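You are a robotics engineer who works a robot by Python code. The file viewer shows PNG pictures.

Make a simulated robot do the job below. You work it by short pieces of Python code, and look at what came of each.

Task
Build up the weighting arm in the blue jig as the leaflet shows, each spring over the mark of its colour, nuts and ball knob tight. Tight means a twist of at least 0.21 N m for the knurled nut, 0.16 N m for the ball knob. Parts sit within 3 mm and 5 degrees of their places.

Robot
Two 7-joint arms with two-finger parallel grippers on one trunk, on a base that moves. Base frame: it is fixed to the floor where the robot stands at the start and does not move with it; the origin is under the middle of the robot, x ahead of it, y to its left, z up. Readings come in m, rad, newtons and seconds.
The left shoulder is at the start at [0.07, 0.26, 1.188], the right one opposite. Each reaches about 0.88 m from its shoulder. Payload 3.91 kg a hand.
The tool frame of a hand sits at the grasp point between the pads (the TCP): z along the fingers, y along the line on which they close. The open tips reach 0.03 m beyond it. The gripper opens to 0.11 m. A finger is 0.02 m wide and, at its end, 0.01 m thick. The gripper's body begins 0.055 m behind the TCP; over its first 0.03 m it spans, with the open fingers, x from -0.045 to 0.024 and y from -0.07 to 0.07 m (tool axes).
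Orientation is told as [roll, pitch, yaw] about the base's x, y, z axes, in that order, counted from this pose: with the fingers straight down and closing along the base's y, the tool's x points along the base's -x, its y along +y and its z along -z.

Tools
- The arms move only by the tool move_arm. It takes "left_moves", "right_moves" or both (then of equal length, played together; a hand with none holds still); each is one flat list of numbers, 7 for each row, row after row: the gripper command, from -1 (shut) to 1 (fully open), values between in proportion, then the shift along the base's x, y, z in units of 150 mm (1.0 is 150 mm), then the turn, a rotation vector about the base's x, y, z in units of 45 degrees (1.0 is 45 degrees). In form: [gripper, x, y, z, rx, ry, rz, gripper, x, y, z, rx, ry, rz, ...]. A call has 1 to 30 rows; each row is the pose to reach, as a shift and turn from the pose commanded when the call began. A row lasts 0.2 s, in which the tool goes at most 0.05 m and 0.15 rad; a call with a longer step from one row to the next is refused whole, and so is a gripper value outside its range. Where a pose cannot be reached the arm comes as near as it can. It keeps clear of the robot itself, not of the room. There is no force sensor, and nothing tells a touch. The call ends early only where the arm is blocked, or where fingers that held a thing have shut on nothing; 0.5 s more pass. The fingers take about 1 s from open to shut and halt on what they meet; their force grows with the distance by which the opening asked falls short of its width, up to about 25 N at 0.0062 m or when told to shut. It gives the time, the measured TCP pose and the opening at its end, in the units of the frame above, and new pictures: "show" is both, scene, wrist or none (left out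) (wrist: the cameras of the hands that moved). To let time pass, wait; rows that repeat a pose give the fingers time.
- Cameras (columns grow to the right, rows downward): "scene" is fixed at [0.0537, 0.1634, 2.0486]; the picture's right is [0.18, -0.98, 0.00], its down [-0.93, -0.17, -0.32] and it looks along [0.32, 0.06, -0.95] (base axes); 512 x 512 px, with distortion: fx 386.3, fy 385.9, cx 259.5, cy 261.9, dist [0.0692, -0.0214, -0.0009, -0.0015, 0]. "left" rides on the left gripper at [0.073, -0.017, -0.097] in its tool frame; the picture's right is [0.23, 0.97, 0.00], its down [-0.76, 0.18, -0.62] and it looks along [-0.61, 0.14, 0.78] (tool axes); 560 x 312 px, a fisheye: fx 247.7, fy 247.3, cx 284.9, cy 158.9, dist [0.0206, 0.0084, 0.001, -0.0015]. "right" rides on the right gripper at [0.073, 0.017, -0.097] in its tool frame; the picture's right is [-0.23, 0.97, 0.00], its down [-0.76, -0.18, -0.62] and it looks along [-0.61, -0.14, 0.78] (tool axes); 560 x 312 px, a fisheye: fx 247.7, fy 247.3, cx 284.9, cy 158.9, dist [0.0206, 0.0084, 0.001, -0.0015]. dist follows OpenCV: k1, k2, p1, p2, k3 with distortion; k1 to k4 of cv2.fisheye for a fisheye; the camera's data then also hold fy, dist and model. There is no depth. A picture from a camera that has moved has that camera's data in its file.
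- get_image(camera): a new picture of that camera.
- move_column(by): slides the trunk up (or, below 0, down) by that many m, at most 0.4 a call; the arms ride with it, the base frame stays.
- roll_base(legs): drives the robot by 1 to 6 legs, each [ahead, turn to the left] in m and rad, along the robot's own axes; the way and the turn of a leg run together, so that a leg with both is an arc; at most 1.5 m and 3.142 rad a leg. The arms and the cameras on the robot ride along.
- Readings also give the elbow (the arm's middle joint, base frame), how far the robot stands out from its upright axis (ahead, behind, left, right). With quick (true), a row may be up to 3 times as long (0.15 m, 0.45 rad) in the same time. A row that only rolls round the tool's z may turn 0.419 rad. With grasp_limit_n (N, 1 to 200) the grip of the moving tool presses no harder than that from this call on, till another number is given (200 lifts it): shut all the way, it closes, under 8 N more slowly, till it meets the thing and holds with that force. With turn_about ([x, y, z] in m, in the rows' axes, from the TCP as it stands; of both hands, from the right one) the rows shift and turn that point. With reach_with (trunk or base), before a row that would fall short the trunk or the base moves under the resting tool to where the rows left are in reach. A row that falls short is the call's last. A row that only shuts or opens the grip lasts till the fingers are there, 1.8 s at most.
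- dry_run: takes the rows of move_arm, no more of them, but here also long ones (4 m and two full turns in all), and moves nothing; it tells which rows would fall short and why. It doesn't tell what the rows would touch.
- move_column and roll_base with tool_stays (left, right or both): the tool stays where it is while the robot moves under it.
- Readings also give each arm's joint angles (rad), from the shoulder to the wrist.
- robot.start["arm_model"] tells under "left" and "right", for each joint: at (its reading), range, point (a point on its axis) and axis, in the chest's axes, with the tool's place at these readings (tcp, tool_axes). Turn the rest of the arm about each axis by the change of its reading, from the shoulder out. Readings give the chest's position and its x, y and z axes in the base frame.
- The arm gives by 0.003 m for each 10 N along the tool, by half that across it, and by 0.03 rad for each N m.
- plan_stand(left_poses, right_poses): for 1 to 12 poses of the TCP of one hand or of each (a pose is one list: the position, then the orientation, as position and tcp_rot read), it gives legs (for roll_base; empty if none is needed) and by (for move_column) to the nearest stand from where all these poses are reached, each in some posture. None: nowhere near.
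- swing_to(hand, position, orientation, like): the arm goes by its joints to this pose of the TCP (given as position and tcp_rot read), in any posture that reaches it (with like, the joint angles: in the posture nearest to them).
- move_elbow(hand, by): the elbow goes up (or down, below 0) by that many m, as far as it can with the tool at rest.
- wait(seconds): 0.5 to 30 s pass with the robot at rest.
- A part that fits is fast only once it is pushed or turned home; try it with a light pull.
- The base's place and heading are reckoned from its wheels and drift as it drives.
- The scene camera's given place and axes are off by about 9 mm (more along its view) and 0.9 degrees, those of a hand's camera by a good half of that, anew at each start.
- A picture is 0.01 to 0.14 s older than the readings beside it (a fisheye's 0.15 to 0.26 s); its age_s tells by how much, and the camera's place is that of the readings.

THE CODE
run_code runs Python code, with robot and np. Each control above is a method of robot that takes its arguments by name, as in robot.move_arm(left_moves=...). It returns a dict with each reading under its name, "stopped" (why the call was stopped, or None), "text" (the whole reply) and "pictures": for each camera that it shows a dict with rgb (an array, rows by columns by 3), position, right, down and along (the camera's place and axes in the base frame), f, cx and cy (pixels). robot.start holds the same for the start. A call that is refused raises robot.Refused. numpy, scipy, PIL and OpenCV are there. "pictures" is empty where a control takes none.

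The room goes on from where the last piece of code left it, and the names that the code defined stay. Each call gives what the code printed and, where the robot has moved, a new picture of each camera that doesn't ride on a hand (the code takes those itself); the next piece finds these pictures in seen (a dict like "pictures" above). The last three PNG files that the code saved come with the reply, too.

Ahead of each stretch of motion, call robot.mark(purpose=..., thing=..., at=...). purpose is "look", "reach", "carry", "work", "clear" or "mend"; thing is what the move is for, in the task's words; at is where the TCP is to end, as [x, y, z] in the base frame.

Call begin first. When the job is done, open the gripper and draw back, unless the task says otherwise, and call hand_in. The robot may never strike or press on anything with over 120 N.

Request:
begin()

```text
The code runs in /workdir/runs/start0.
time_s: 0.0
left_position: [0.3915, 0.488, 1.1725]
left_tcp_rot: [0.001, 0.0, -0.001]
left_finger_gap: 0.11
left_joint angles: [-0.152, 2.363, 0.236, 1.929, -1.253, 0.726, 2.211]
left_elbow: [0.1396, 0.5188, 1.4543]
right_position: [0.3171, 0.006, 1.1793]
right_tcp_rot: [-0.001, -0.001, -0.001]
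right_finger_gap: 0.1098
right_joint angles: [2.236, 0.019, -1.318, 2.026, -1.459, 0.702, -2.578]
right_elbow: [0.3595, -0.237, 1.4286]
trunk travel left (down, up): [-0.698, 0.242]
robot x, y, heading: [-0.0006, -0.0004, -0.002]
stands out: [0.447, 0.284, 0.603, 0.323]
chest position: [-0.0005, 0.0007, 1.1876]
chest axes: [[1.0, 0.0, -0.0001], [0.0, 1.0, -0.0002], [0.0001, 0.0002, 1.0]]
at 0 s; pictures: scene
```

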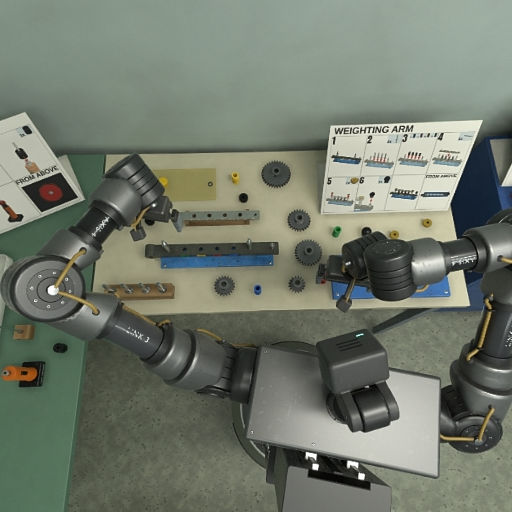

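```python
from PIL import Image
import cv2, json
print(robot.start.keys())
print(robot.start['text'])
print(robot.start['arm_model'])
def save(p,name,sc=2,box=None):
    im=Image.fromarray(p['rgb'])
    if box: im=im.crop(box)
    im=im.resize((int(im.width*sc),int(im.height*sc)),Image.LANCZOS); im.save(name)
P={}
for c in ['scene','left','right']:
    r=robot.get_image(camera=c)
    p=r['pictures'][c]; P[c]=p
    print({k:v for k,v in p.items() if k!='rgb'})
    save(p,c+'.png',3 if c=='scene' else 2.5)
```

```text
dict_keys(['stopped', 'text', 'time_s', 'left_position', 'left_tcp_rot', 'left_finger_gap', 'left_joint angles', 'left_elbow', 'right_position', 'right_tcp_rot', 'right_finger_gap', 'right_joint angles', 'right_elbow', 'trunk travel left (down, up)', 'robot x, y, heading', 'stands out', 'chest position', 'chest axes', 'pictures', 'arm_model'])
time_s: 0.0
left_position: [0.3915, 0.488, 1.1725]
left_tcp_rot: [0.001, 0.0, -0.001]
left_finger_gap: 0.11
left_joint angles: [-0.152, 2.363, 0.236, 1.929, -1.253, 0.726, 2.211]
left_elbow: [0.1396, 0.5188, 1.4543]
right_position: [0.3171, 0.006, 1.1793]
right_tcp_rot: [-0.001, -0.001, -0.001]
right_finger_gap: 0.1098
right_joint angles: [2.236, 0.019, -1.318, 2.026, -1.459, 0.702, -2.578]
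right_elbow: [0.3595, -0.237, 1.4286]
trunk travel left (down, up): [-0.698, 0.242]
robot x, y, heading: [-0.0006, -0.0004, -0.002]
stands out: [0.447, 0.284, 0.603, 0.323]
chest position: [-0.0005, 0.0007, 1.1876]
chest axes: [[1.0, 0.0, -0.0001], [0.0, 1.0, -0.0002], [0.0001, 0.0002, 1.0]]
{'left': {'at': [-0.15167, 2.36318, 0.23492, 1.92929, -1.2535, 0.72641, 2.21151], 'range': [[-1.15192, 2.96706], [-0.40143, 2.56563], [-2.56563, 2.56563], [0.03491, 2.51327], [-1.46608, 1.46608], [-2.00713, 2.00713], [-3.00197, 3.00197]], 'point': [[0.0698, 0.1875, 0.0001], [0.0698, 0.2599, 0.0001], [0.0821, 0.3396, 0.0801], [0.1411, 0.5204, 0.267], [0.3605, 0.4458, 0.2335], [0.3913, 0.4871, 0.1756], [0.3913, 0.4871, 0.1206]], 'axis': [[0.0, -1.0, -0.0002], [0.9885, 0.0, -0.151], [-0.1075, -0.702, -0.7041], [0.127, 0.6927, -0.71], [-0.4466, -0.5992, -0.6645], [-0.8018, 0.5976, 0.0], [-0.0002, -0.0003, 1.0]], 'slides': [False, False, False, False, False, False, False], 'tcp': [0.3913, 0.4871, -0.0144], 'tool_axes': [[-1.0, -0.0002, -0.0002], [-0.0002, 1.0, 0.0003], [0.0002, 0.0003, -1.0]]}, 'right': {'at': [2.23629, 0.0192, -1.31842, 2.02545, -1.45997, 0.70232, -2.57785], 'range': [[-1.15192, 2.96706], [-0.40143, 2.56563], [-2.56563, 2.56563], [0.03491, 2.51327], [-1.46608, 1.46608], [-2.00713, 2.00713], [-3.00197, 3.00197]], 'point': [[0.0698, -0.188, 0.0], [0.0698, -0.2604, 0.0], [0.1591, -0.2626, 0.0701], [0.3631, -0.2377, 0.2401], [0.2739, -0.0212, 0.2406], [0.3162, 0.0055, 0.1814], [0.3162, 0.0055, 0.1264]], 'axis': [[0.0, -1.0, -0.0002], [0.6176, 0.0002, -0.7865], [0.7864, -0.0194, 0.6174], [-0.6018, -0.2497, 0.7586], [0.6452, 0.4078, 0.6461], [-0.5344, 0.8452, 0.0002], [0.0001, 0.0002, -1.0]], 'slides': [False, False, False, False, False, False, False], 'tcp': [0.3162, 0.0056,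 -0.0086], 'tool_axes': [[-1.0, -0.0001, -0.0001], [-0.0001, 1.0, 0.0002], [0.0001, 0.0002, -1.0]]}}
{'position': array([0.0537, 0.1634, 2.0486]), 'right': array([ 0.1787, -0.9839,  0.    ]), 'down': array([-0.9307, -0.169 , -0.3243]), 'along': array([ 0.3191,  0.058 , -0.9459]), 'f': 386.3, 'cx': 259.5, 'cy': 261.9, 'fy': 385.9, 'dist': array([ 0.0692, -0.0214, -0.0009, -0.0015,  0.    ]), 'model': 'radial', 'age_s': 0.113}
{'position': array([0.319 , 0.4709, 1.2699]), 'right': array([-0.2269,  0.9739,  0.    ]), 'down': array([0.7621, 0.1775, 0.6226]), 'along': array([ 0.6064,  0.1413, -0.7825]), 'f': 247.7, 'cx': 284.9, 'cy': 158.9, 'fy': 247.3, 'dist': array([ 0.0206,  0.0084,  0.001 , -0.0015]), 'model': 'fisheye', 'age_s': 0.247}
{'position': array([0.242 , 0.0245, 1.2755]), 'right': array([ 2.268e-01,  9.740e-01, -6.000e-04]), 'down': array([ 0.7616, -0.1769,  0.6234]), 'along': array([ 0.607 , -0.1419, -0.7819]), 'f': 247.7, 'cx': 284.9, 'cy': 158.9, 'fy': 247.3, 'dist': array([ 0.0206,  0.0084,  0.001 , -0.0015]), 'model': 'fisheye', 'age_s': 0.225}
at 0 s; pictures: scene.png, left.png, right.png
```

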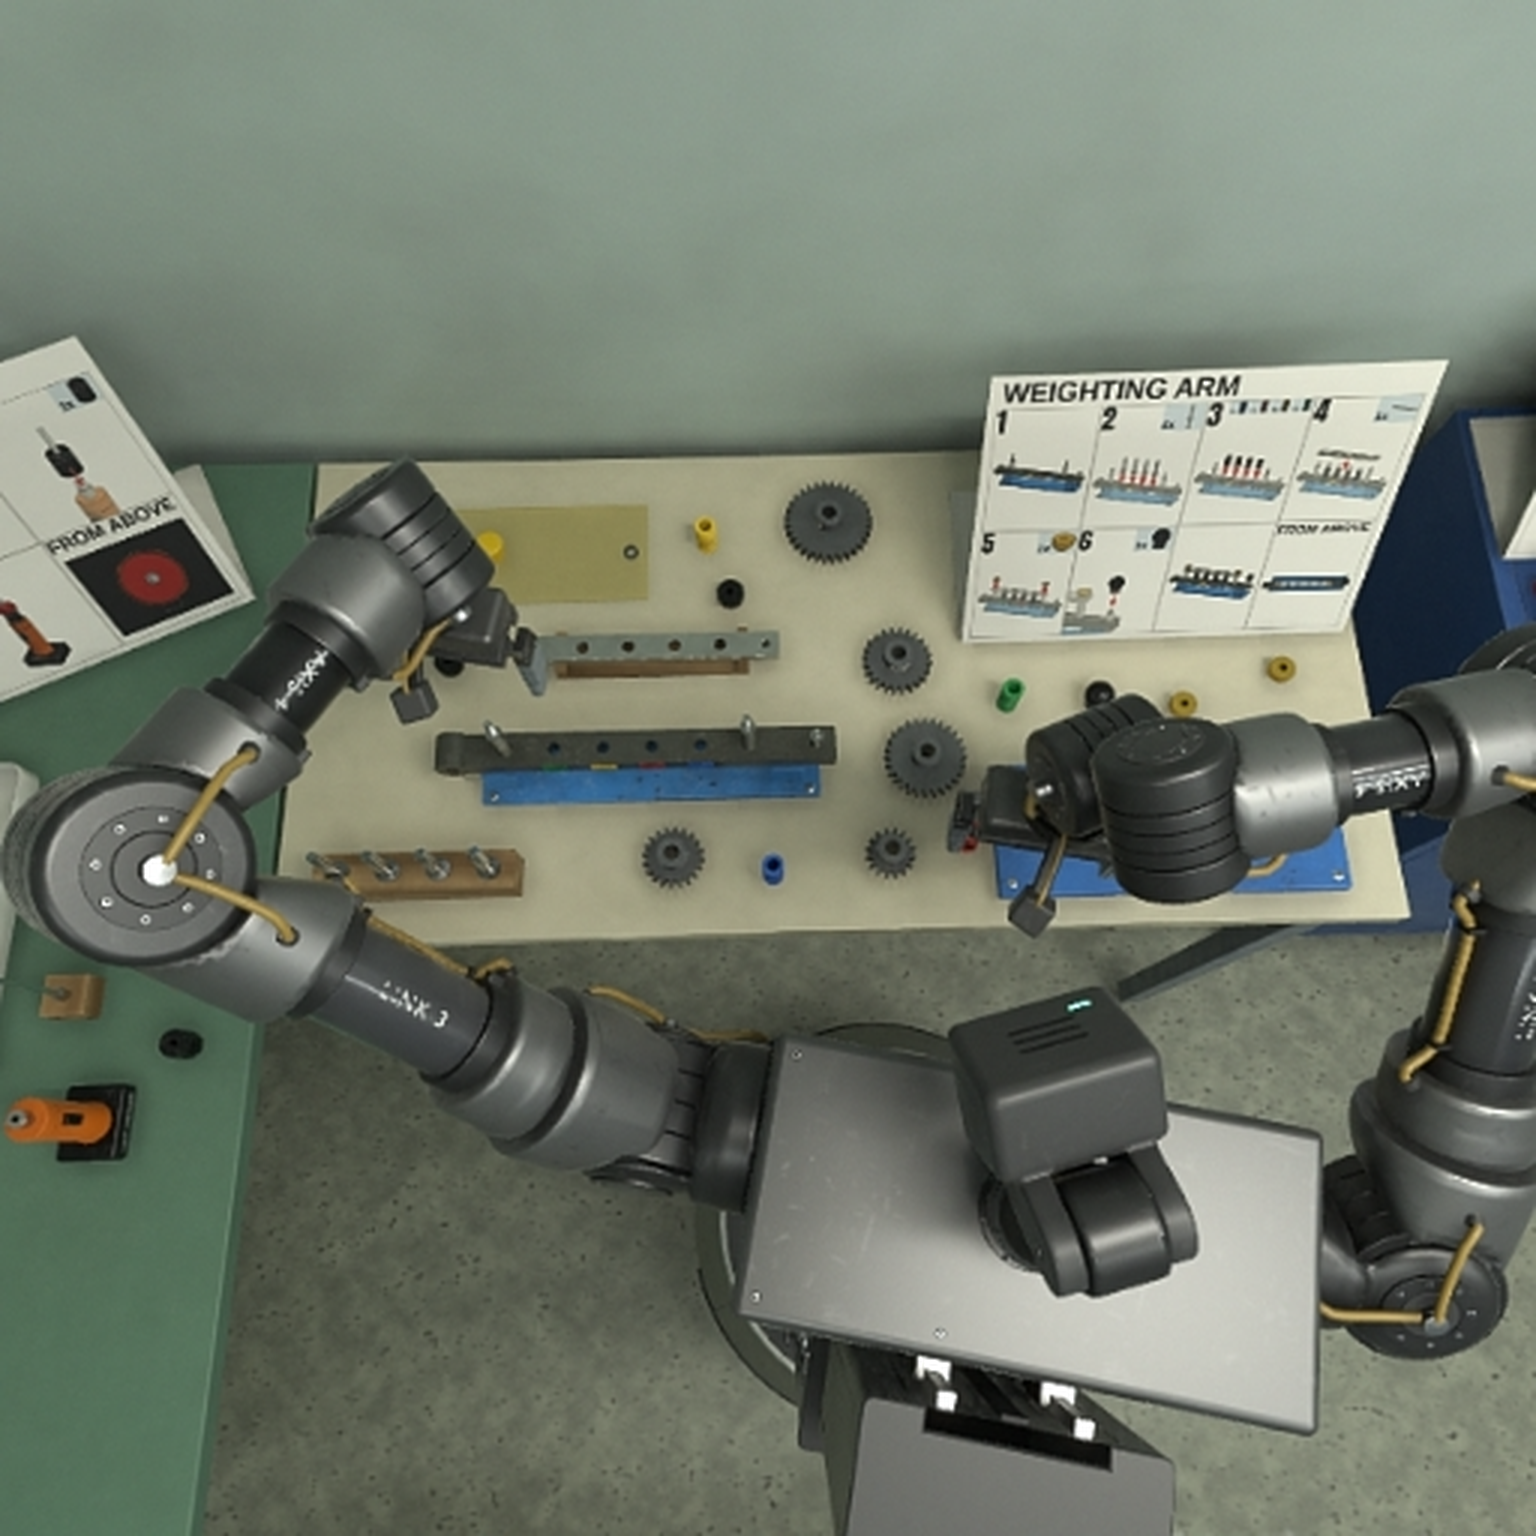

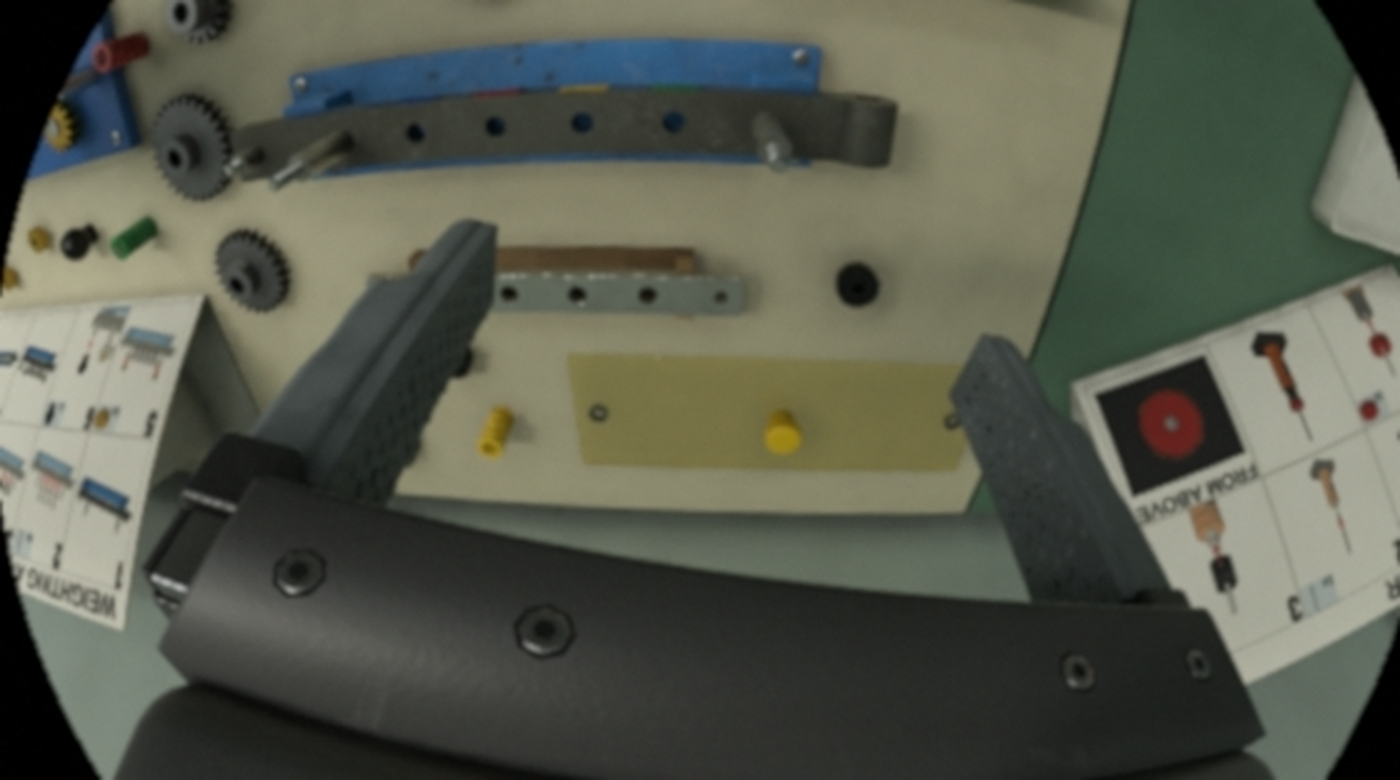

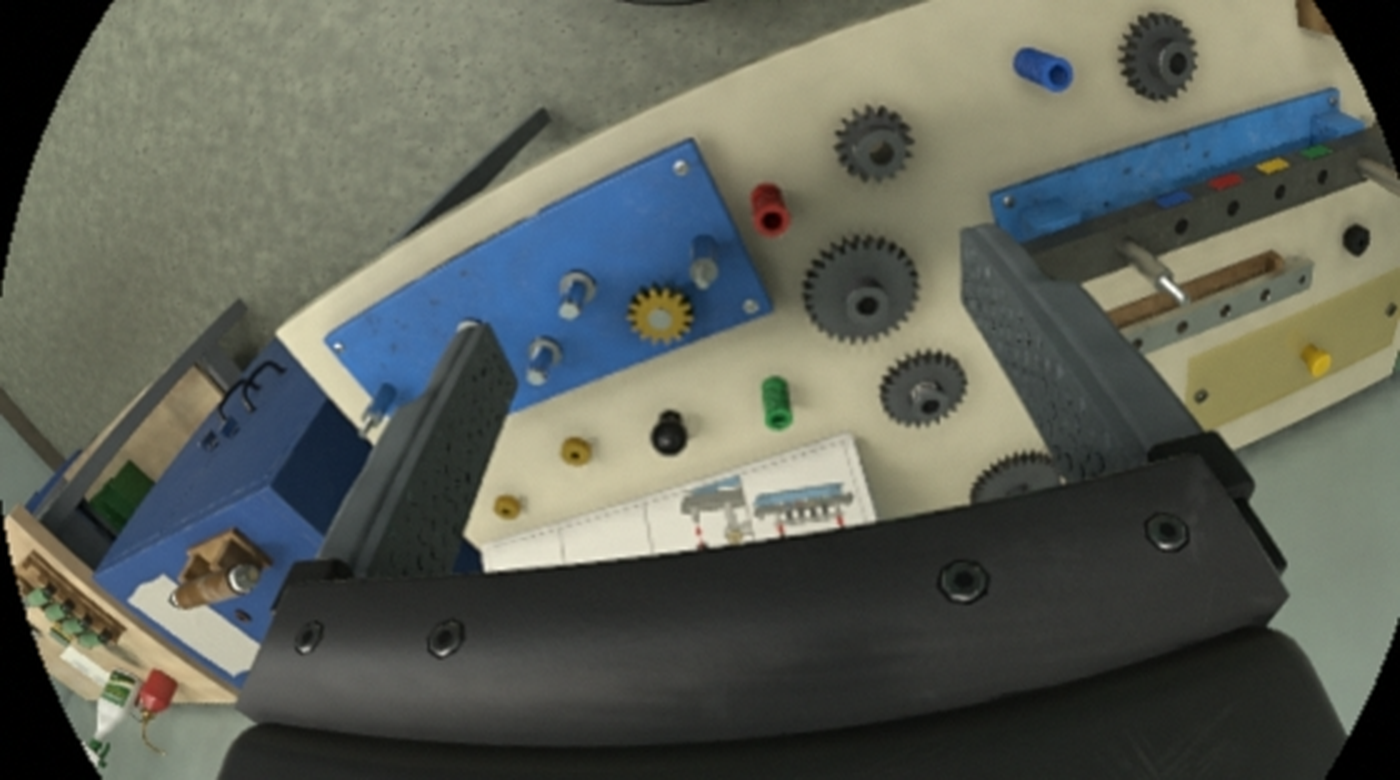

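```python
def avg(c,n=6):
    L=[robot.get_image(camera=c)['pictures'][c] for i in range(n)]
    p=dict(L[-1]); p['rgb']=np.mean([q['rgb'].astype(float) for q in L],0).round().astype(np.uint8)
    p['sd']=np.std([q['rgb'].astype(float) for q in L],0).mean()
    return p
S0=avg('scene',8); print(S0['sd'])
L0=avg('left',6); R0=avg('right',6)
save(S0,'a.png',9,(315,115,487,220))
save(S0,'b.png',8,(90,190,290,310))
save(S0,'c.png',8,(215,150,450,310))
```

```text
0.7232115033950596
at 0 s; pictures: a.png, b.png, c.png
```

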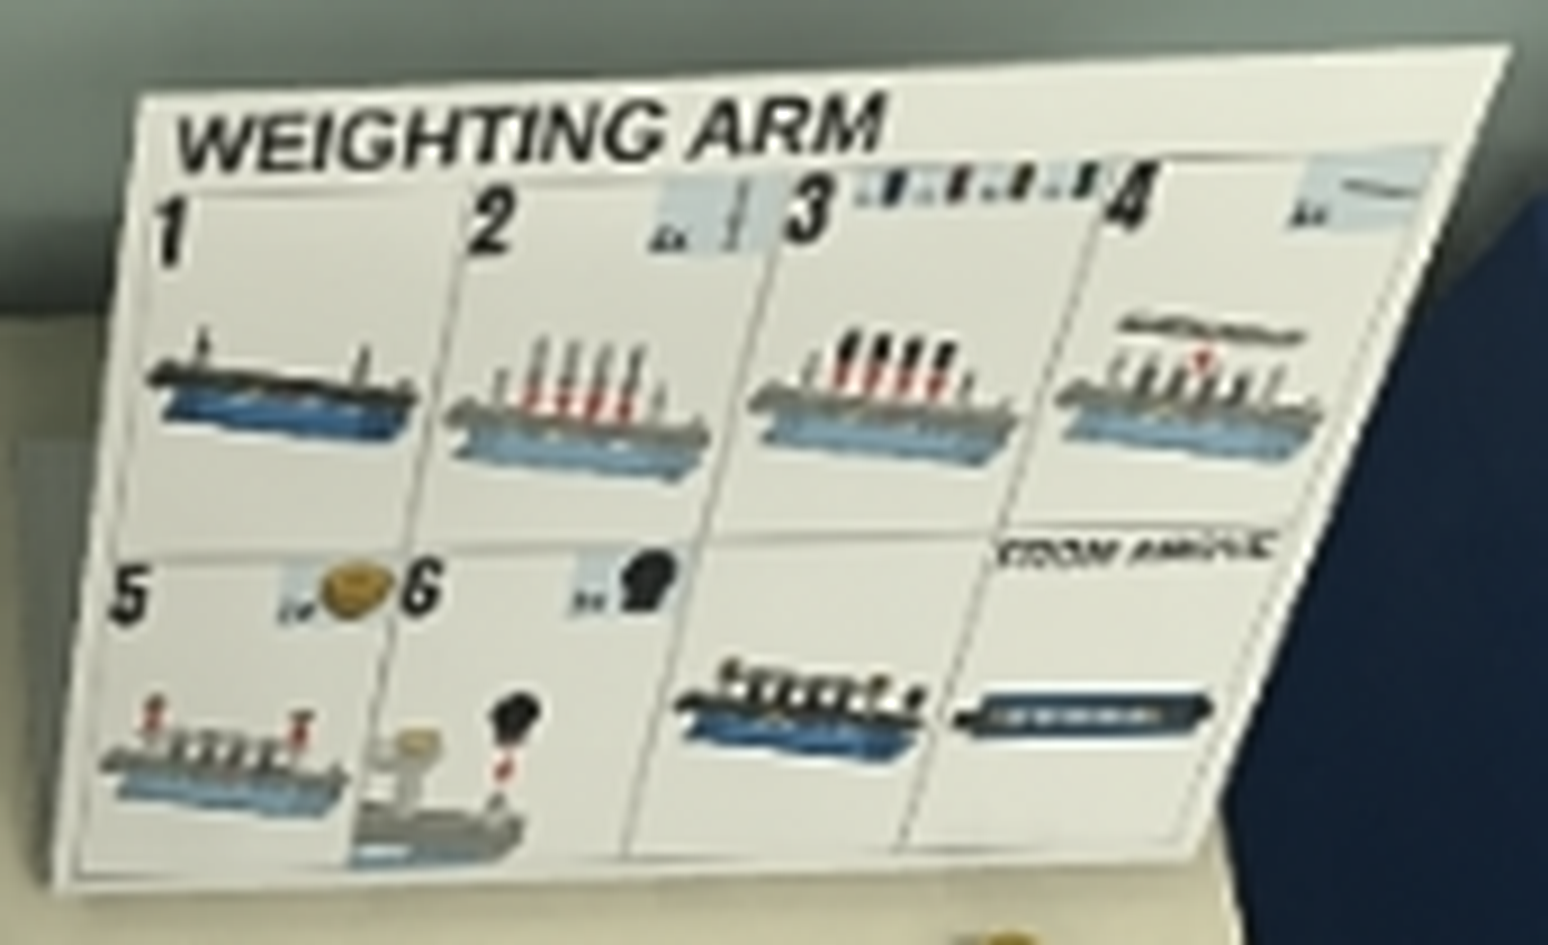

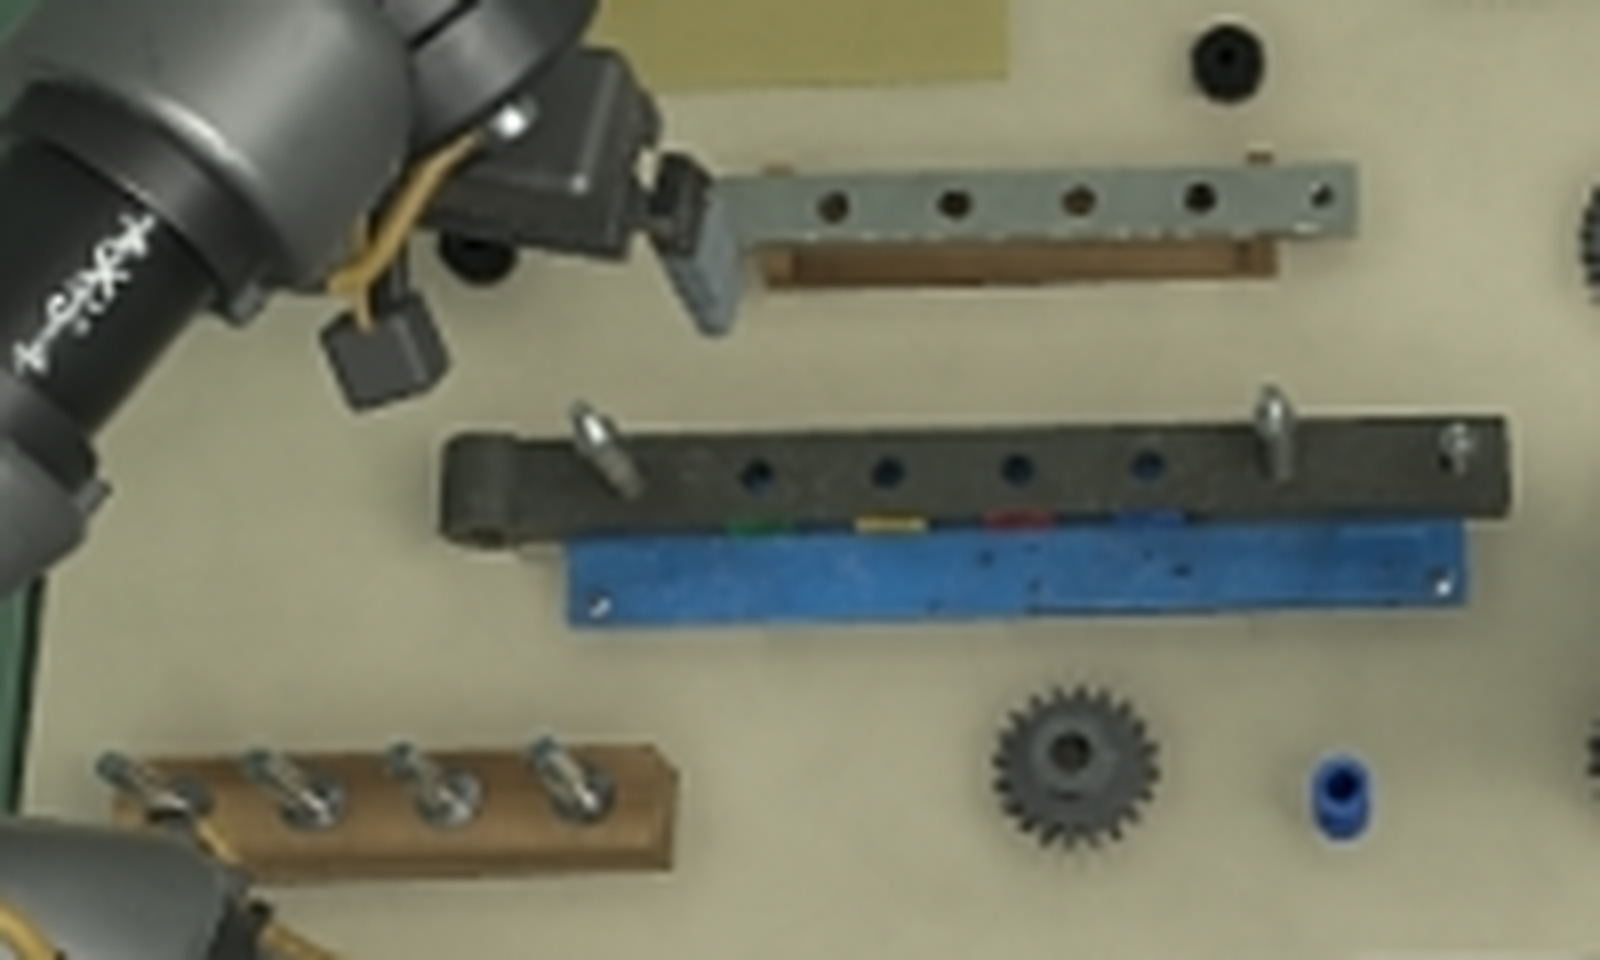

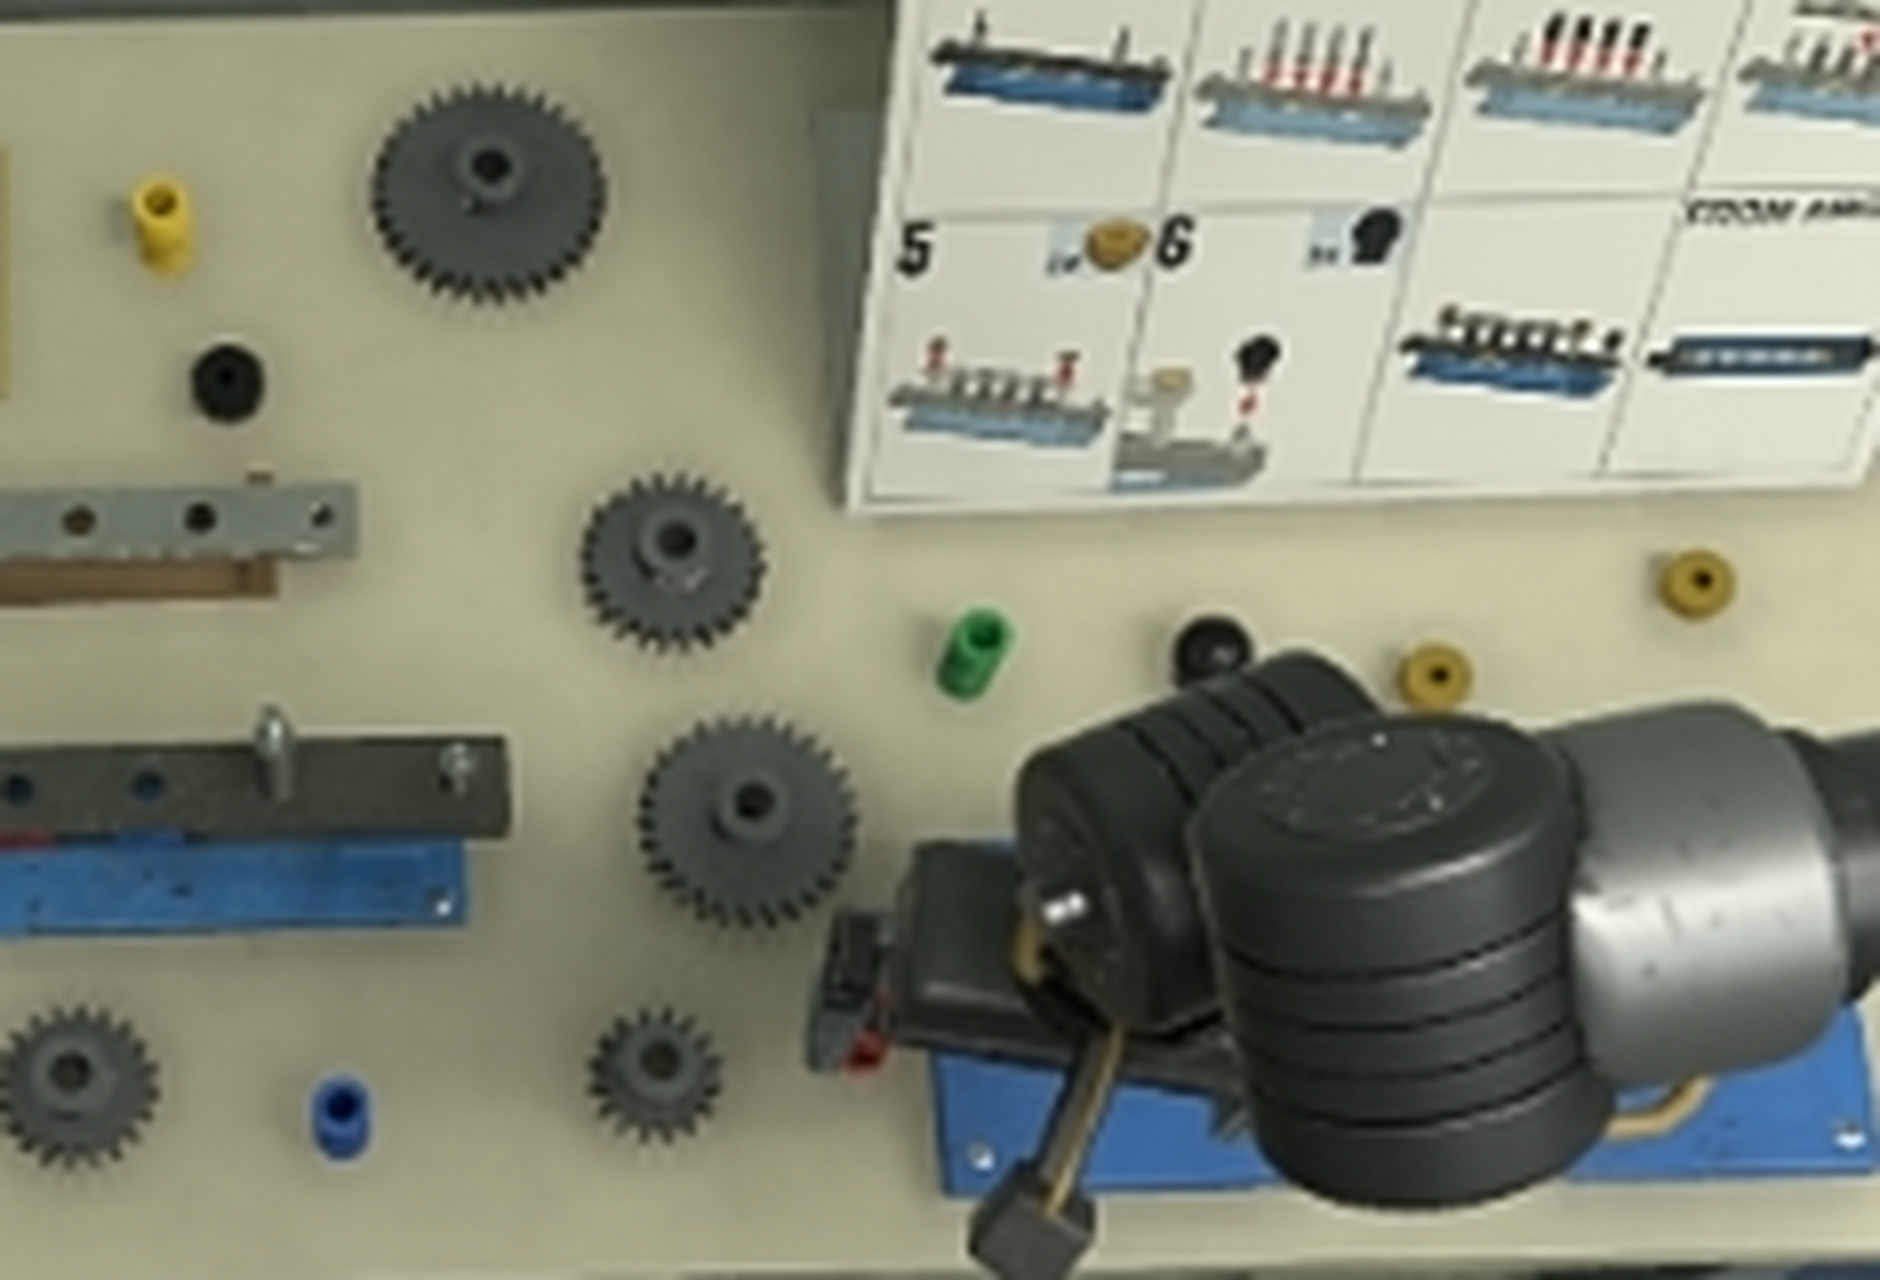

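```python
from PIL import ImageDraw
from scipy.spatial.transform import Rotation as Rot
from scipy.optimize import least_squares
np.set_printoptions(precision=4,suppress=True,linewidth=160)
def KK(p): return np.array([[p['f'],0,p['cx']],[0,p['fy'],p['cy']],[0,0,1.]])
def RR(p): return np.stack([p['right'],p['down'],p['along']],1)
def ray(p,uv):
    a=np.array(uv,float).reshape(-1,1,2)
    if p['model']=='fisheye': n=cv2.fisheye.undistortPoints(a,KK(p),np.array(p['dist'],float))
    else: n=cv2.undistortPoints(a,KK(p),np.array(p['dist'],float))
    n=n.reshape(-1,2); d=np.c_[n,np.ones(len(n))]@RR(p).T
    d/=np.linalg.norm(d,axis=1)[:,None]
    return d[0] if np.ndim(uv)==1 else d
def proj(p,X):
    X=np.array(X,float); one=X.ndim==1
    c=(X.reshape(-1,3)-p['position'])@RR(p); k=p['dist']
    if p['model']=='fisheye':
        r=np.hypot(c[:,0],c[:,1])+1e-12; t=np.arctan2(r,c[:,2])
        td=t*(1+k[0]*t**2+k[1]*t**4+k[2]*t**6+k[3]*t**8); x=c[:,0]/r*td; y=c[:,1]/r*td
    else:
        a=c[:,0]/c[:,2]; b=c[:,1]/c[:,2]; r2=a*a+b*b; s=1+k[0]*r2+k[1]*r2**2+k[4]*r2**3
        x=a*s+2*k[2]*a*b+k[3]*(r2+2*a*a); y=b*s+k[2]*(r2+2*b*b)+2*k[3]*a*b
    o=np.c_[p['f']*x+p['cx'],p['fy']*y+p['cy']]
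    return o[0] if one else o
def onz(p,uv,z):
    d=ray(p,uv); return p['position']+d*((z-p['position'][2])/d[...,2])[...,None]
def tri(obs):
    A=np.zeros((3,3)); b=np.zeros(3)
    for p,uv in obs:
        d=ray(p,uv); M=np.eye(3)-np.outer(d,d); A+=M; b+=M@p['position']
    X=np.linalg.solve(A,b)
    return X,[np.round(proj(p,X)-uv,1) for p,uv in obs]
def zoom(p,name,box,sc=8,step=10,pts=None,gam=1.0):
    a=p['rgb']
    if gam!=1: a=(255*(a/255.)**gam).astype(np.uint8)
    im=Image.fromarray(a).crop(box); im=im.resize((im.width*sc,im.height*sc),Image.BICUBIC)
    d=ImageDraw.Draw(im)
    for u in range((box[0]//step+1)*step,box[2],step):
        x=(u-box[0]+.5)*sc; d.line([x,0,x,8],fill=(255,0,0)); d.text((x-8,9),str(u),fill=(255,0,0))
        for v in range((box[1]//step+1)*step,box[3],step):
            y=(v-box[1]+.5)*sc; d.ellipse([x-1,y-1,x+1,y+1],fill=(255,0,255))
    for v in range((box[1]//step+1)*step,box[3],step):
        y=(v-box[1]+.5)*sc; d.line([0,y,8,y],fill=(255,0,0)); d.text((10,y-5),str(v),fill=(255,0,0))
    if pts is not None:
        for u,v in np.reshape(pts,(-1,2)):
            x=(u-box[0]+.5)*sc; y=(v-box[1]+.5)*sc; d.ellipse([x-1.5,y-1.5,x+1.5,y+1.5],fill=(0,255,0))
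    im.save(name)
def unz(box,sc,xy): return np.array(xy,float)/sc-.5+np.array(box[:2])
zoom(L0,'a.png',(80,0,380,140),6,20)
zoom(R0,'b.png',(380,10,560,170),8,20)
zoom(R0,'c.png',(180,40,400,220),7,20)
```

```text
at 0 s; pictures: a.png, b.png, c.png
```

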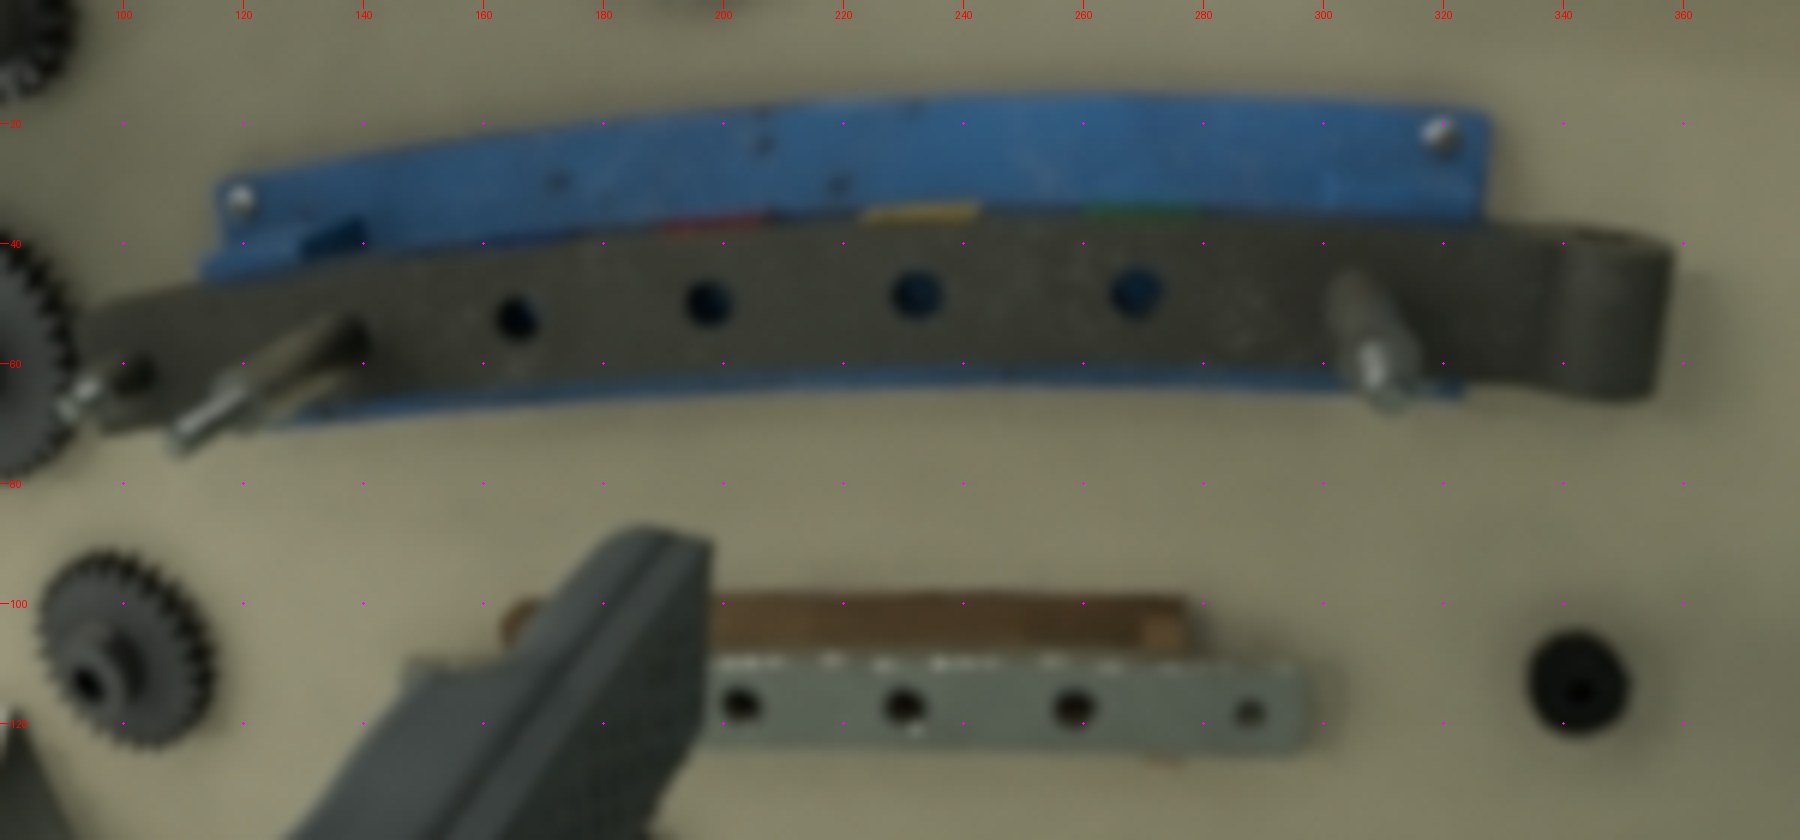

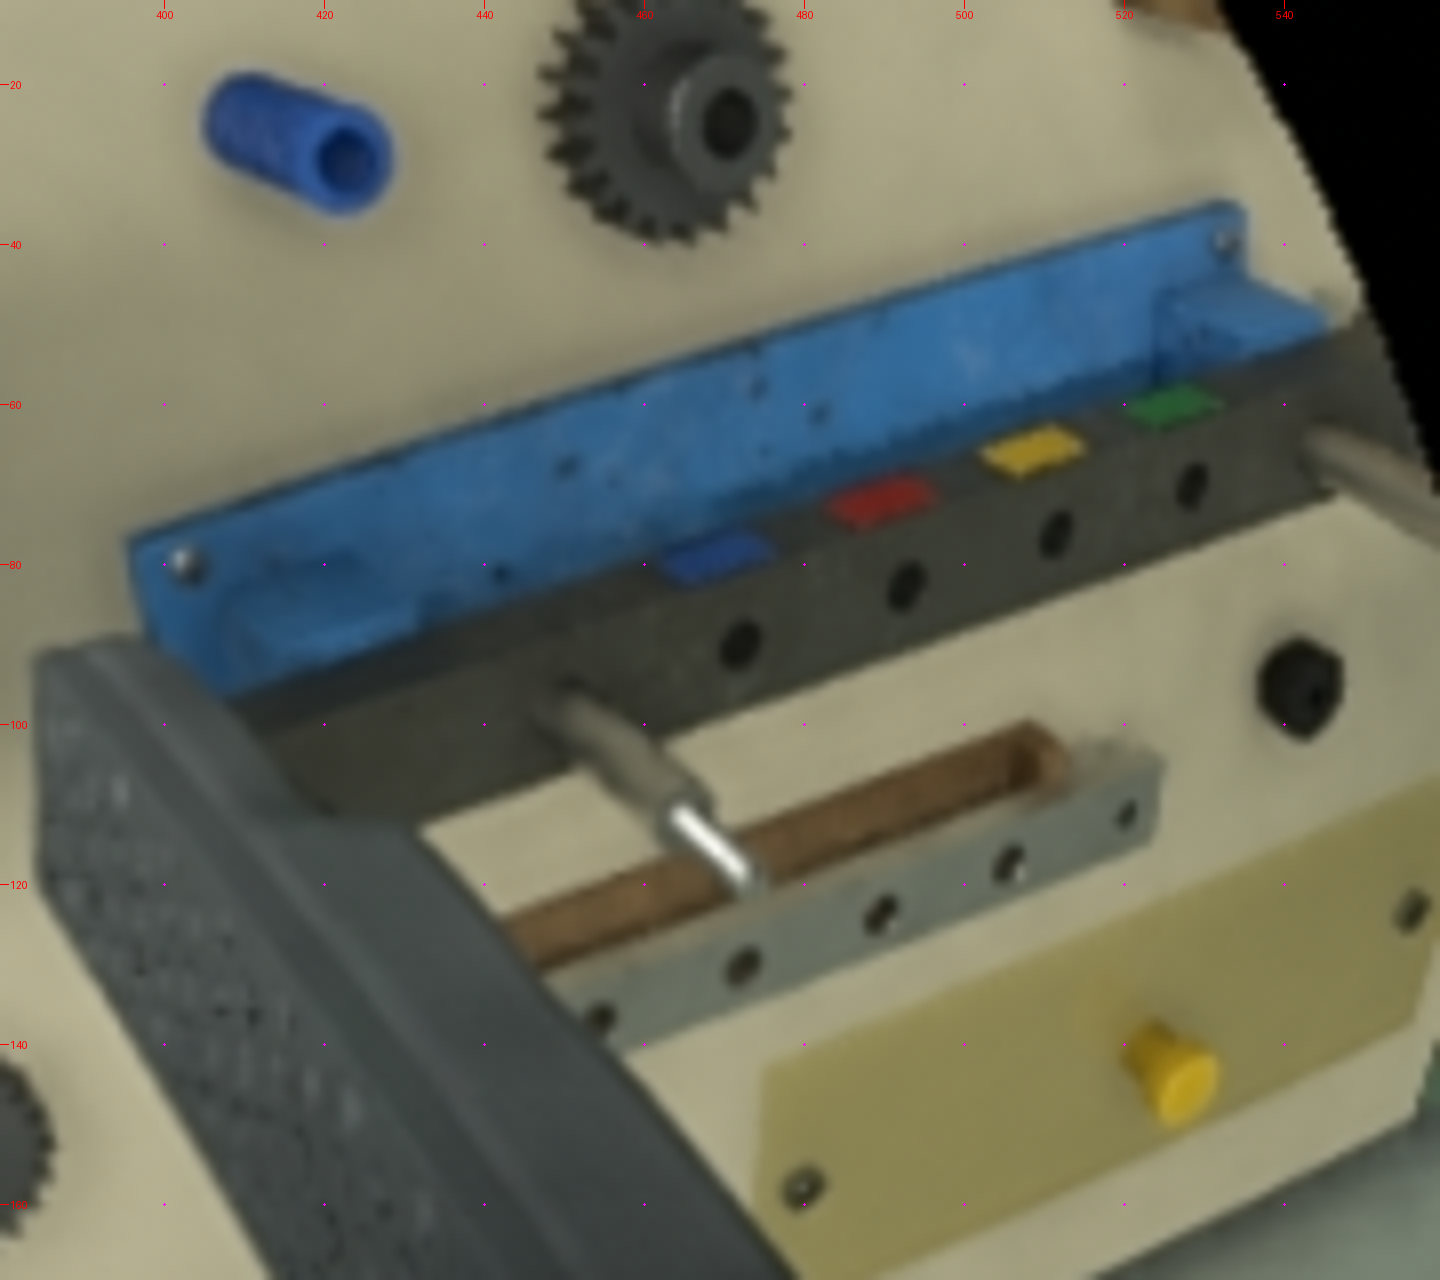

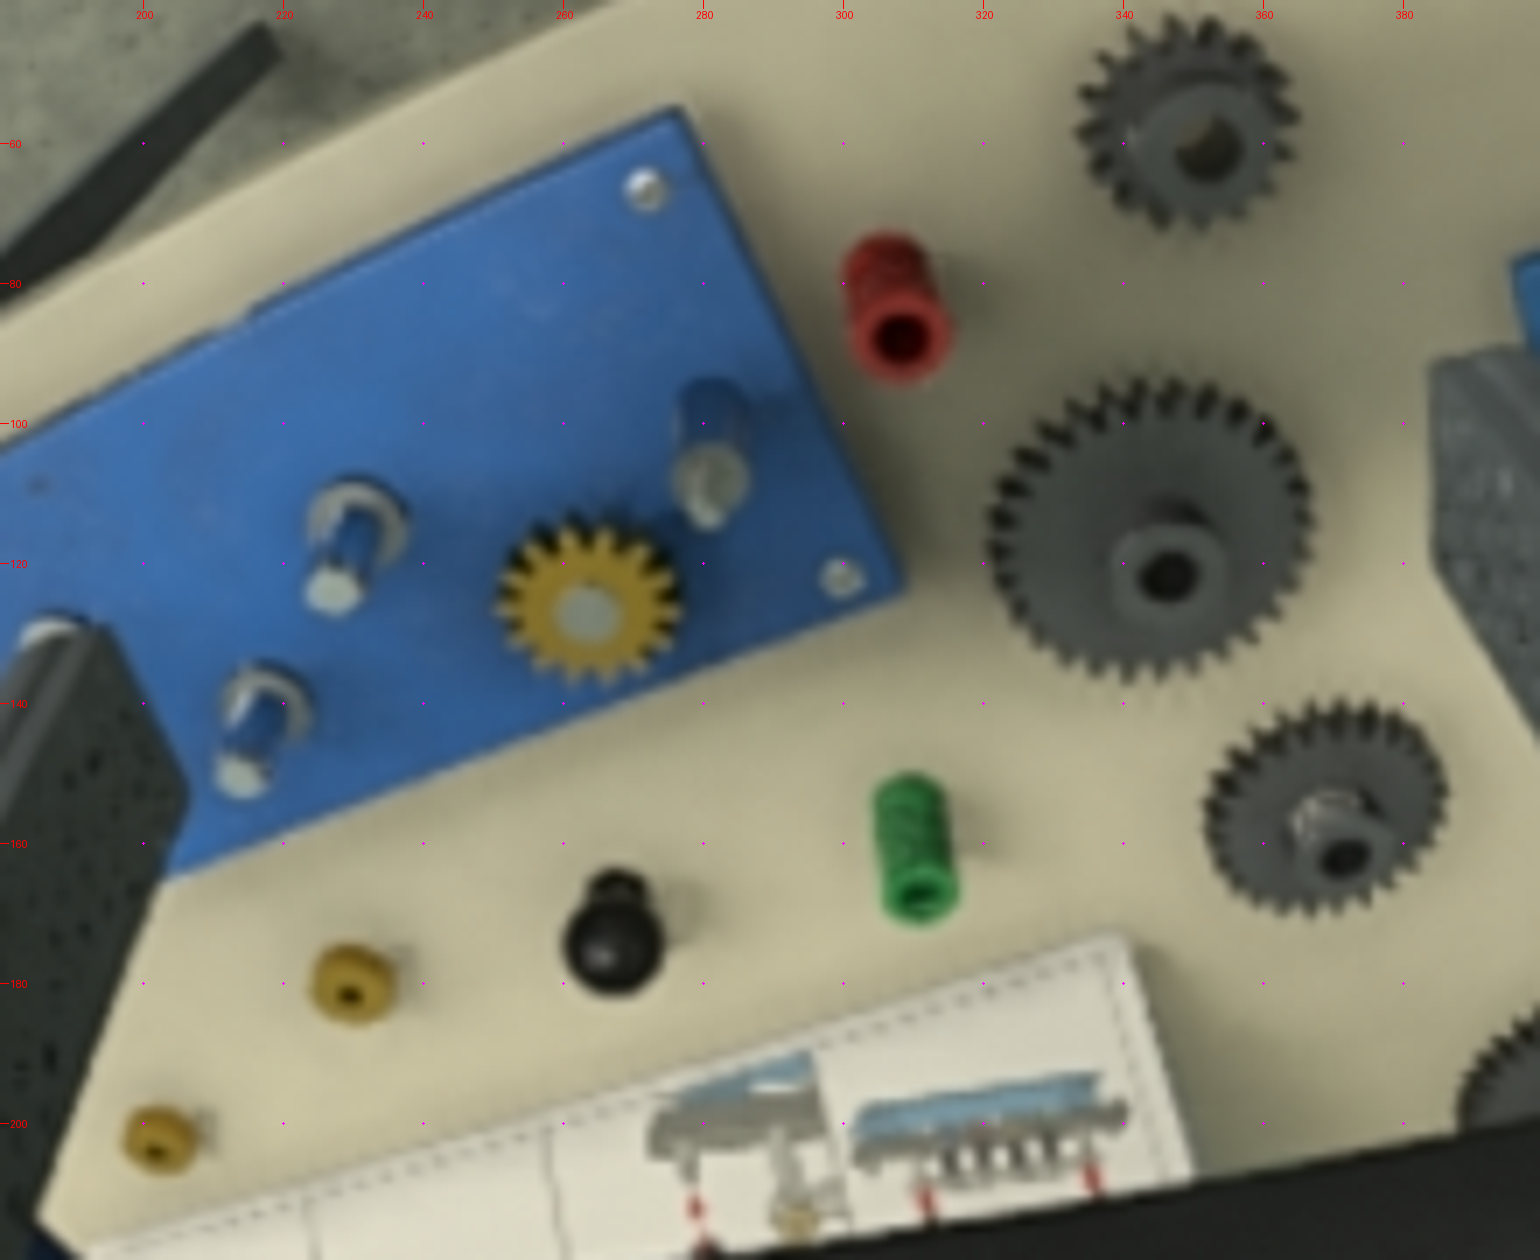

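```python
def toolR(rpy): return Rot.from_euler('xyz',rpy).as_matrix()@np.diag([-1.,1,-1])
IM={'S0':('scene',S0),'L0':('left',L0),'R0':('right',R0)}
OBS=[]
def add(im,box,sc,d,sig=0.4):
    for k,xy in d.items():
        OBS[:]=[o for o in OBS if not(o[0]==im and o[1]==k)]
        OBS.append((im,k,unz(box,sc,xy) if box is not None else np.array(xy,float),sig))
add('S0',(90,190),8,dict(hG=(758,476),hY=(888,472),hR=(1018,469),hB=(1148,465),jL=(599,605),jR=(1443,583),b1=(834,207),b2=(955,204),b3=(1078,201),b4=(1200,198),b5=(1322,196),sL=(581,410),sR=(1272,394),sK=(1461,430),blue=(1342,785),g20=(1071,752),s1=(986,558),s2=(1034,586),s3=(1181,570)),0.3)
add('S0',(215,150),8,dict(g16=(660,1060),g28=(754,802),g24=(677,540),green=(986,633),ball=(1212,655),n1=(1439,675),n2=(1702,580),ps=(982,1156),yellow=(160,200)),0.3)
add('S0',(0,0),3,dict(gd1=(631,552)))
add('L0',(80,0),6,dict(hG=(1137,293),hY=(917,295),hR=(708,304),hB=(517,318),jL=(1442,137),jR=(240,202),b0=(1249,713),b1=(1074,708),b2=(905,706),b3=(741,705),s1=(839,185),s2=(764,145),s3=(558,182),sL=(1391,398),sR=(178,443),sK=(72,405),g24=(87,684),bn2=(1580,690)))
add('L0',(0,0),2.5,dict(gd1=(598,412),yellow=(491,447),ball=(75,244),red=(103,59),green=(120,246),g28=(177,158),g16=(180,12)),0.8)
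add('R0',(380,10),8,dict(hG=(1191,486),hY=(1056,533),hR=(906,586),hB=(740,644),jL=(1228,243),jR=(187,565),s1=(820,413),s2=(757,386),s3=(567,466),b0=(1127,815),b1=(1010,864),b2=(882,914),b3=(743,966),b4=(597,1019),sR=(752,880),blue=(345,160),g20=(730,123),bn2=(1316,695),gd1=(803,1188)))
add('R0',(180,40),7,dict(g16=(1209,150),g28=(1168,576),g24=(1345,858),red=(901,338),green=(920,893),ball=(613,945),n1=(350,993),n2=(156,1151),ps=(646,190)))
CAL={c:np.zeros(6) for c in ['scene','left','right']}
def cor(c,p,cal=None):
    e=(cal or CAL)[c]; R=RR(p); u,_,v=np.linalg.svd(R); R=u@v; q=dict(p)
    q['position']=p['position']+R@e[:3]; R2=R@Rot.from_rotvec(e[3:]).as_matrix()
    q['right'],q['down'],q['along']=R2.T
    return q
PT={}
EXTRA=[]
def ba(verbose=True):
    names=sorted({o[1] for o in OBS if sum(q[1]==o[1] for q in OBS)>1})
    for n in names:
        if n not in PT: PT[n]=tri([(cor(*IM[o[0]]),o[2]) for o in OBS if o[1]==n])[0]
    cams=list(CAL); ob=[o for o in OBS if o[1] in names]
    x0=np.r_[np.concatenate([CAL[c] for c in cams]),np.concatenate([PT[n] for n in names])]
    by={}
    for o in ob: by.setdefault(o[0],[]).append(o)
    def f(x):
        cal={c:x[6*i:6*i+6] for i,c in enumerate(cams)}; pt=dict(zip(names,x[18:].reshape(-1,3))); r=[]
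        for im,os_ in by.items():
            q=cor(*IM[im],cal); r.append(((proj(q,np.array([pt[o[1]] for o in os_]))-np.array([o[2] for o in os_]))/np.array([o[3] for o in os_])[:,None]).ravel())
        for c in cams: r.append(cal[c]/(np.array([.006,.006,.01,.01,.01,.01])*(1 if c=='scene' else .55)))
        for e in EXTRA: r.append(np.ravel(e(cal,pt)))
        return np.concatenate(r)
    s=least_squares(f,x0,x_scale=0.001,loss='soft_l1',f_scale=2)
    sd=np.sqrt(np.diag(np.linalg.inv(s.jac.T@s.jac)))
    for i,c in enumerate(cams): CAL[c]=s.x[6*i:6*i+6]; print(c,CAL[c],sd[6*i:6*i+6])
    for i,n in enumerate(names):
        PT[n]=s.x[18+3*i:21+3*i]
        if verbose is True or (verbose and n in verbose): print(n,PT[n],np.round(sd[18+3*i:21+3*i]*1e3,1),' '.join('%s:%.1f'%(o[0],np.linalg.norm(proj(cor(*IM[o[0]]),PT[n])-o[2])) for o in ob if o[1]==n))
    print('cost',s.cost,len(s.fun))
ba()
```

```text
scene [-0.0015  0.0018 -0.0068 -0.022  -0.0022  0.0093] [0.0046 0.0046 0.0073 0.0044 0.0041 0.0038]
left [-0.0018  0.0002  0.0028 -0.0026 -0.001  -0.004 ] [0.003  0.0025 0.0042 0.0042 0.0043 0.0038]
right [ 0.0011 -0.0004 -0.0014  0.0006  0.0035  0.0008] [0.003  0.0025 0.0039 0.0042 0.0042 0.0037]
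b0 [0.5233 0.5208 0.8958] [4.8 4.  6.4] L0:0.0 R0:0.0
b1 [0.5328 0.4716 0.8962] [4.7 3.7 6.2] S0:0.1 L0:0.1 R0:0.1
b2 [0.543  0.4233 0.8954] [4.7 3.4 6.1] S0:0.0 L0:0.0 R0:0.0
b3 [0.5529 0.3743 0.8948] [4.8 3.2 6. ] S0:0.1 L0:0.1 R0:0.2
b4 [0.5626 0.3259 0.8937] [5.  3.3 6.4] S0:0.3 R0:0.3
ball [ 0.5741 -0.0883  0.8894] [5.4 4.5 6.7] S0:0.1 L0:0.1 R0:0.2
blue [0.3256 0.2247 0.9098] [3.5 3.  6. ] S0:0.0 R0:0.0
bn2 [0.4963 0.6142 0.8879] [4.8 4.9 6.8] L0:0.0 R0:0.0
g16 [0.3674 0.107  0.8959] [3.7 3.1 6. ] S0:0.1 L0:0.1 R0:0.1
g20 [0.3239 0.3307 0.8972] [3.6 3.1 6. ] S0:0.0 R0:0.0
g24 [0.5857 0.1314 0.8958] [5.  3.2 6.1] S0:0.1 L0:0.1 R0:0.1
g28 [0.4799 0.0857 0.8931] [4.4 3.3 6.2] S0:0.1 L0:0.3 R0:0.2
gd1 [0.669  0.4498 0.8703] [6.  3.9 6.7] S0:0.1 L0:0.4 R0:0.0
green [0.5604 0.0053 0.9062] [5.1 3.7 6.3] S0:0.3 L0:0.9 R0:0.2
hB [0.4321 0.319  0.9323] [3.9 2.9 5.5] S0:0.1 L0:0.1 R0:0.0
hG [0.4025 0.4657 0.9328] [3.8 3.5 5.7] S0:0.0 L0:0.1 R0:0.1
hR [0.4223 0.3679 0.9328] [3.9 3.  5.5] S0:0.0 L0:0.0 R0:0.0
hY [0.4124 0.4168 0.9328] [3.8 3.2 5.6] S0:0.0 L0:0.0 R0:0.1
jL [0.3562 0.5298 0.8806] [3.8 4.  6.3] S0:0.4 L0:0.2 R0:0.3
jR [0.4224 0.2015 0.8778] [3.9 2.9 6. ] S0:0.3 L0:0.1 R0:0.2
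n1 [ 0.5855 -0.1811  0.8778] [5.9 5.3 7.5] S0:0.0 R0:0.1
n2 [ 0.6435 -0.2814  0.8796] [6.3 6.3 7.4] S0:0.1 R0:0.1
ps [ 0.352  -0.0199  0.8932] [ 8.2  5.  26.7] S0:0.2 R0:0.2
red [0.3957 0.0291 0.9069] [4.  3.4 6.2] L0:0.5 R0:0.1
s1 [0.4013 0.383  0.877 ] [3.9 3.2 6. ] S0:0.0 L0:0.0 R0:0.0
s2 [0.3934 0.3615 0.8765] [3.8 3.1 6. ] S0:0.1 L0:0.1 R0:0.1
s3 [0.4099 0.3047 0.8767] [3.9 3.  6. ] S0:0.2 L0:0.1 R0:0.1
sK [0.4558 0.2015 0.9608] [4.  2.9 5.4] S0:0.2 L0:0.2
sL [0.3945 0.5157 1.0016] [4.3 3.9 9. ] S0:0.1 L0:0.1
sR [0.442  0.27   1.0058] [3.8 2.7 4.9] S0:0.1 L0:0.2 R0:0.1
yellow [0.6963 0.3665 0.9079] [6.4 3.5 7.1] S0:0.1 L0:0.5
cost 9.994073076467457 180
at 0 s; pictures: none, as the robot has not moved
```

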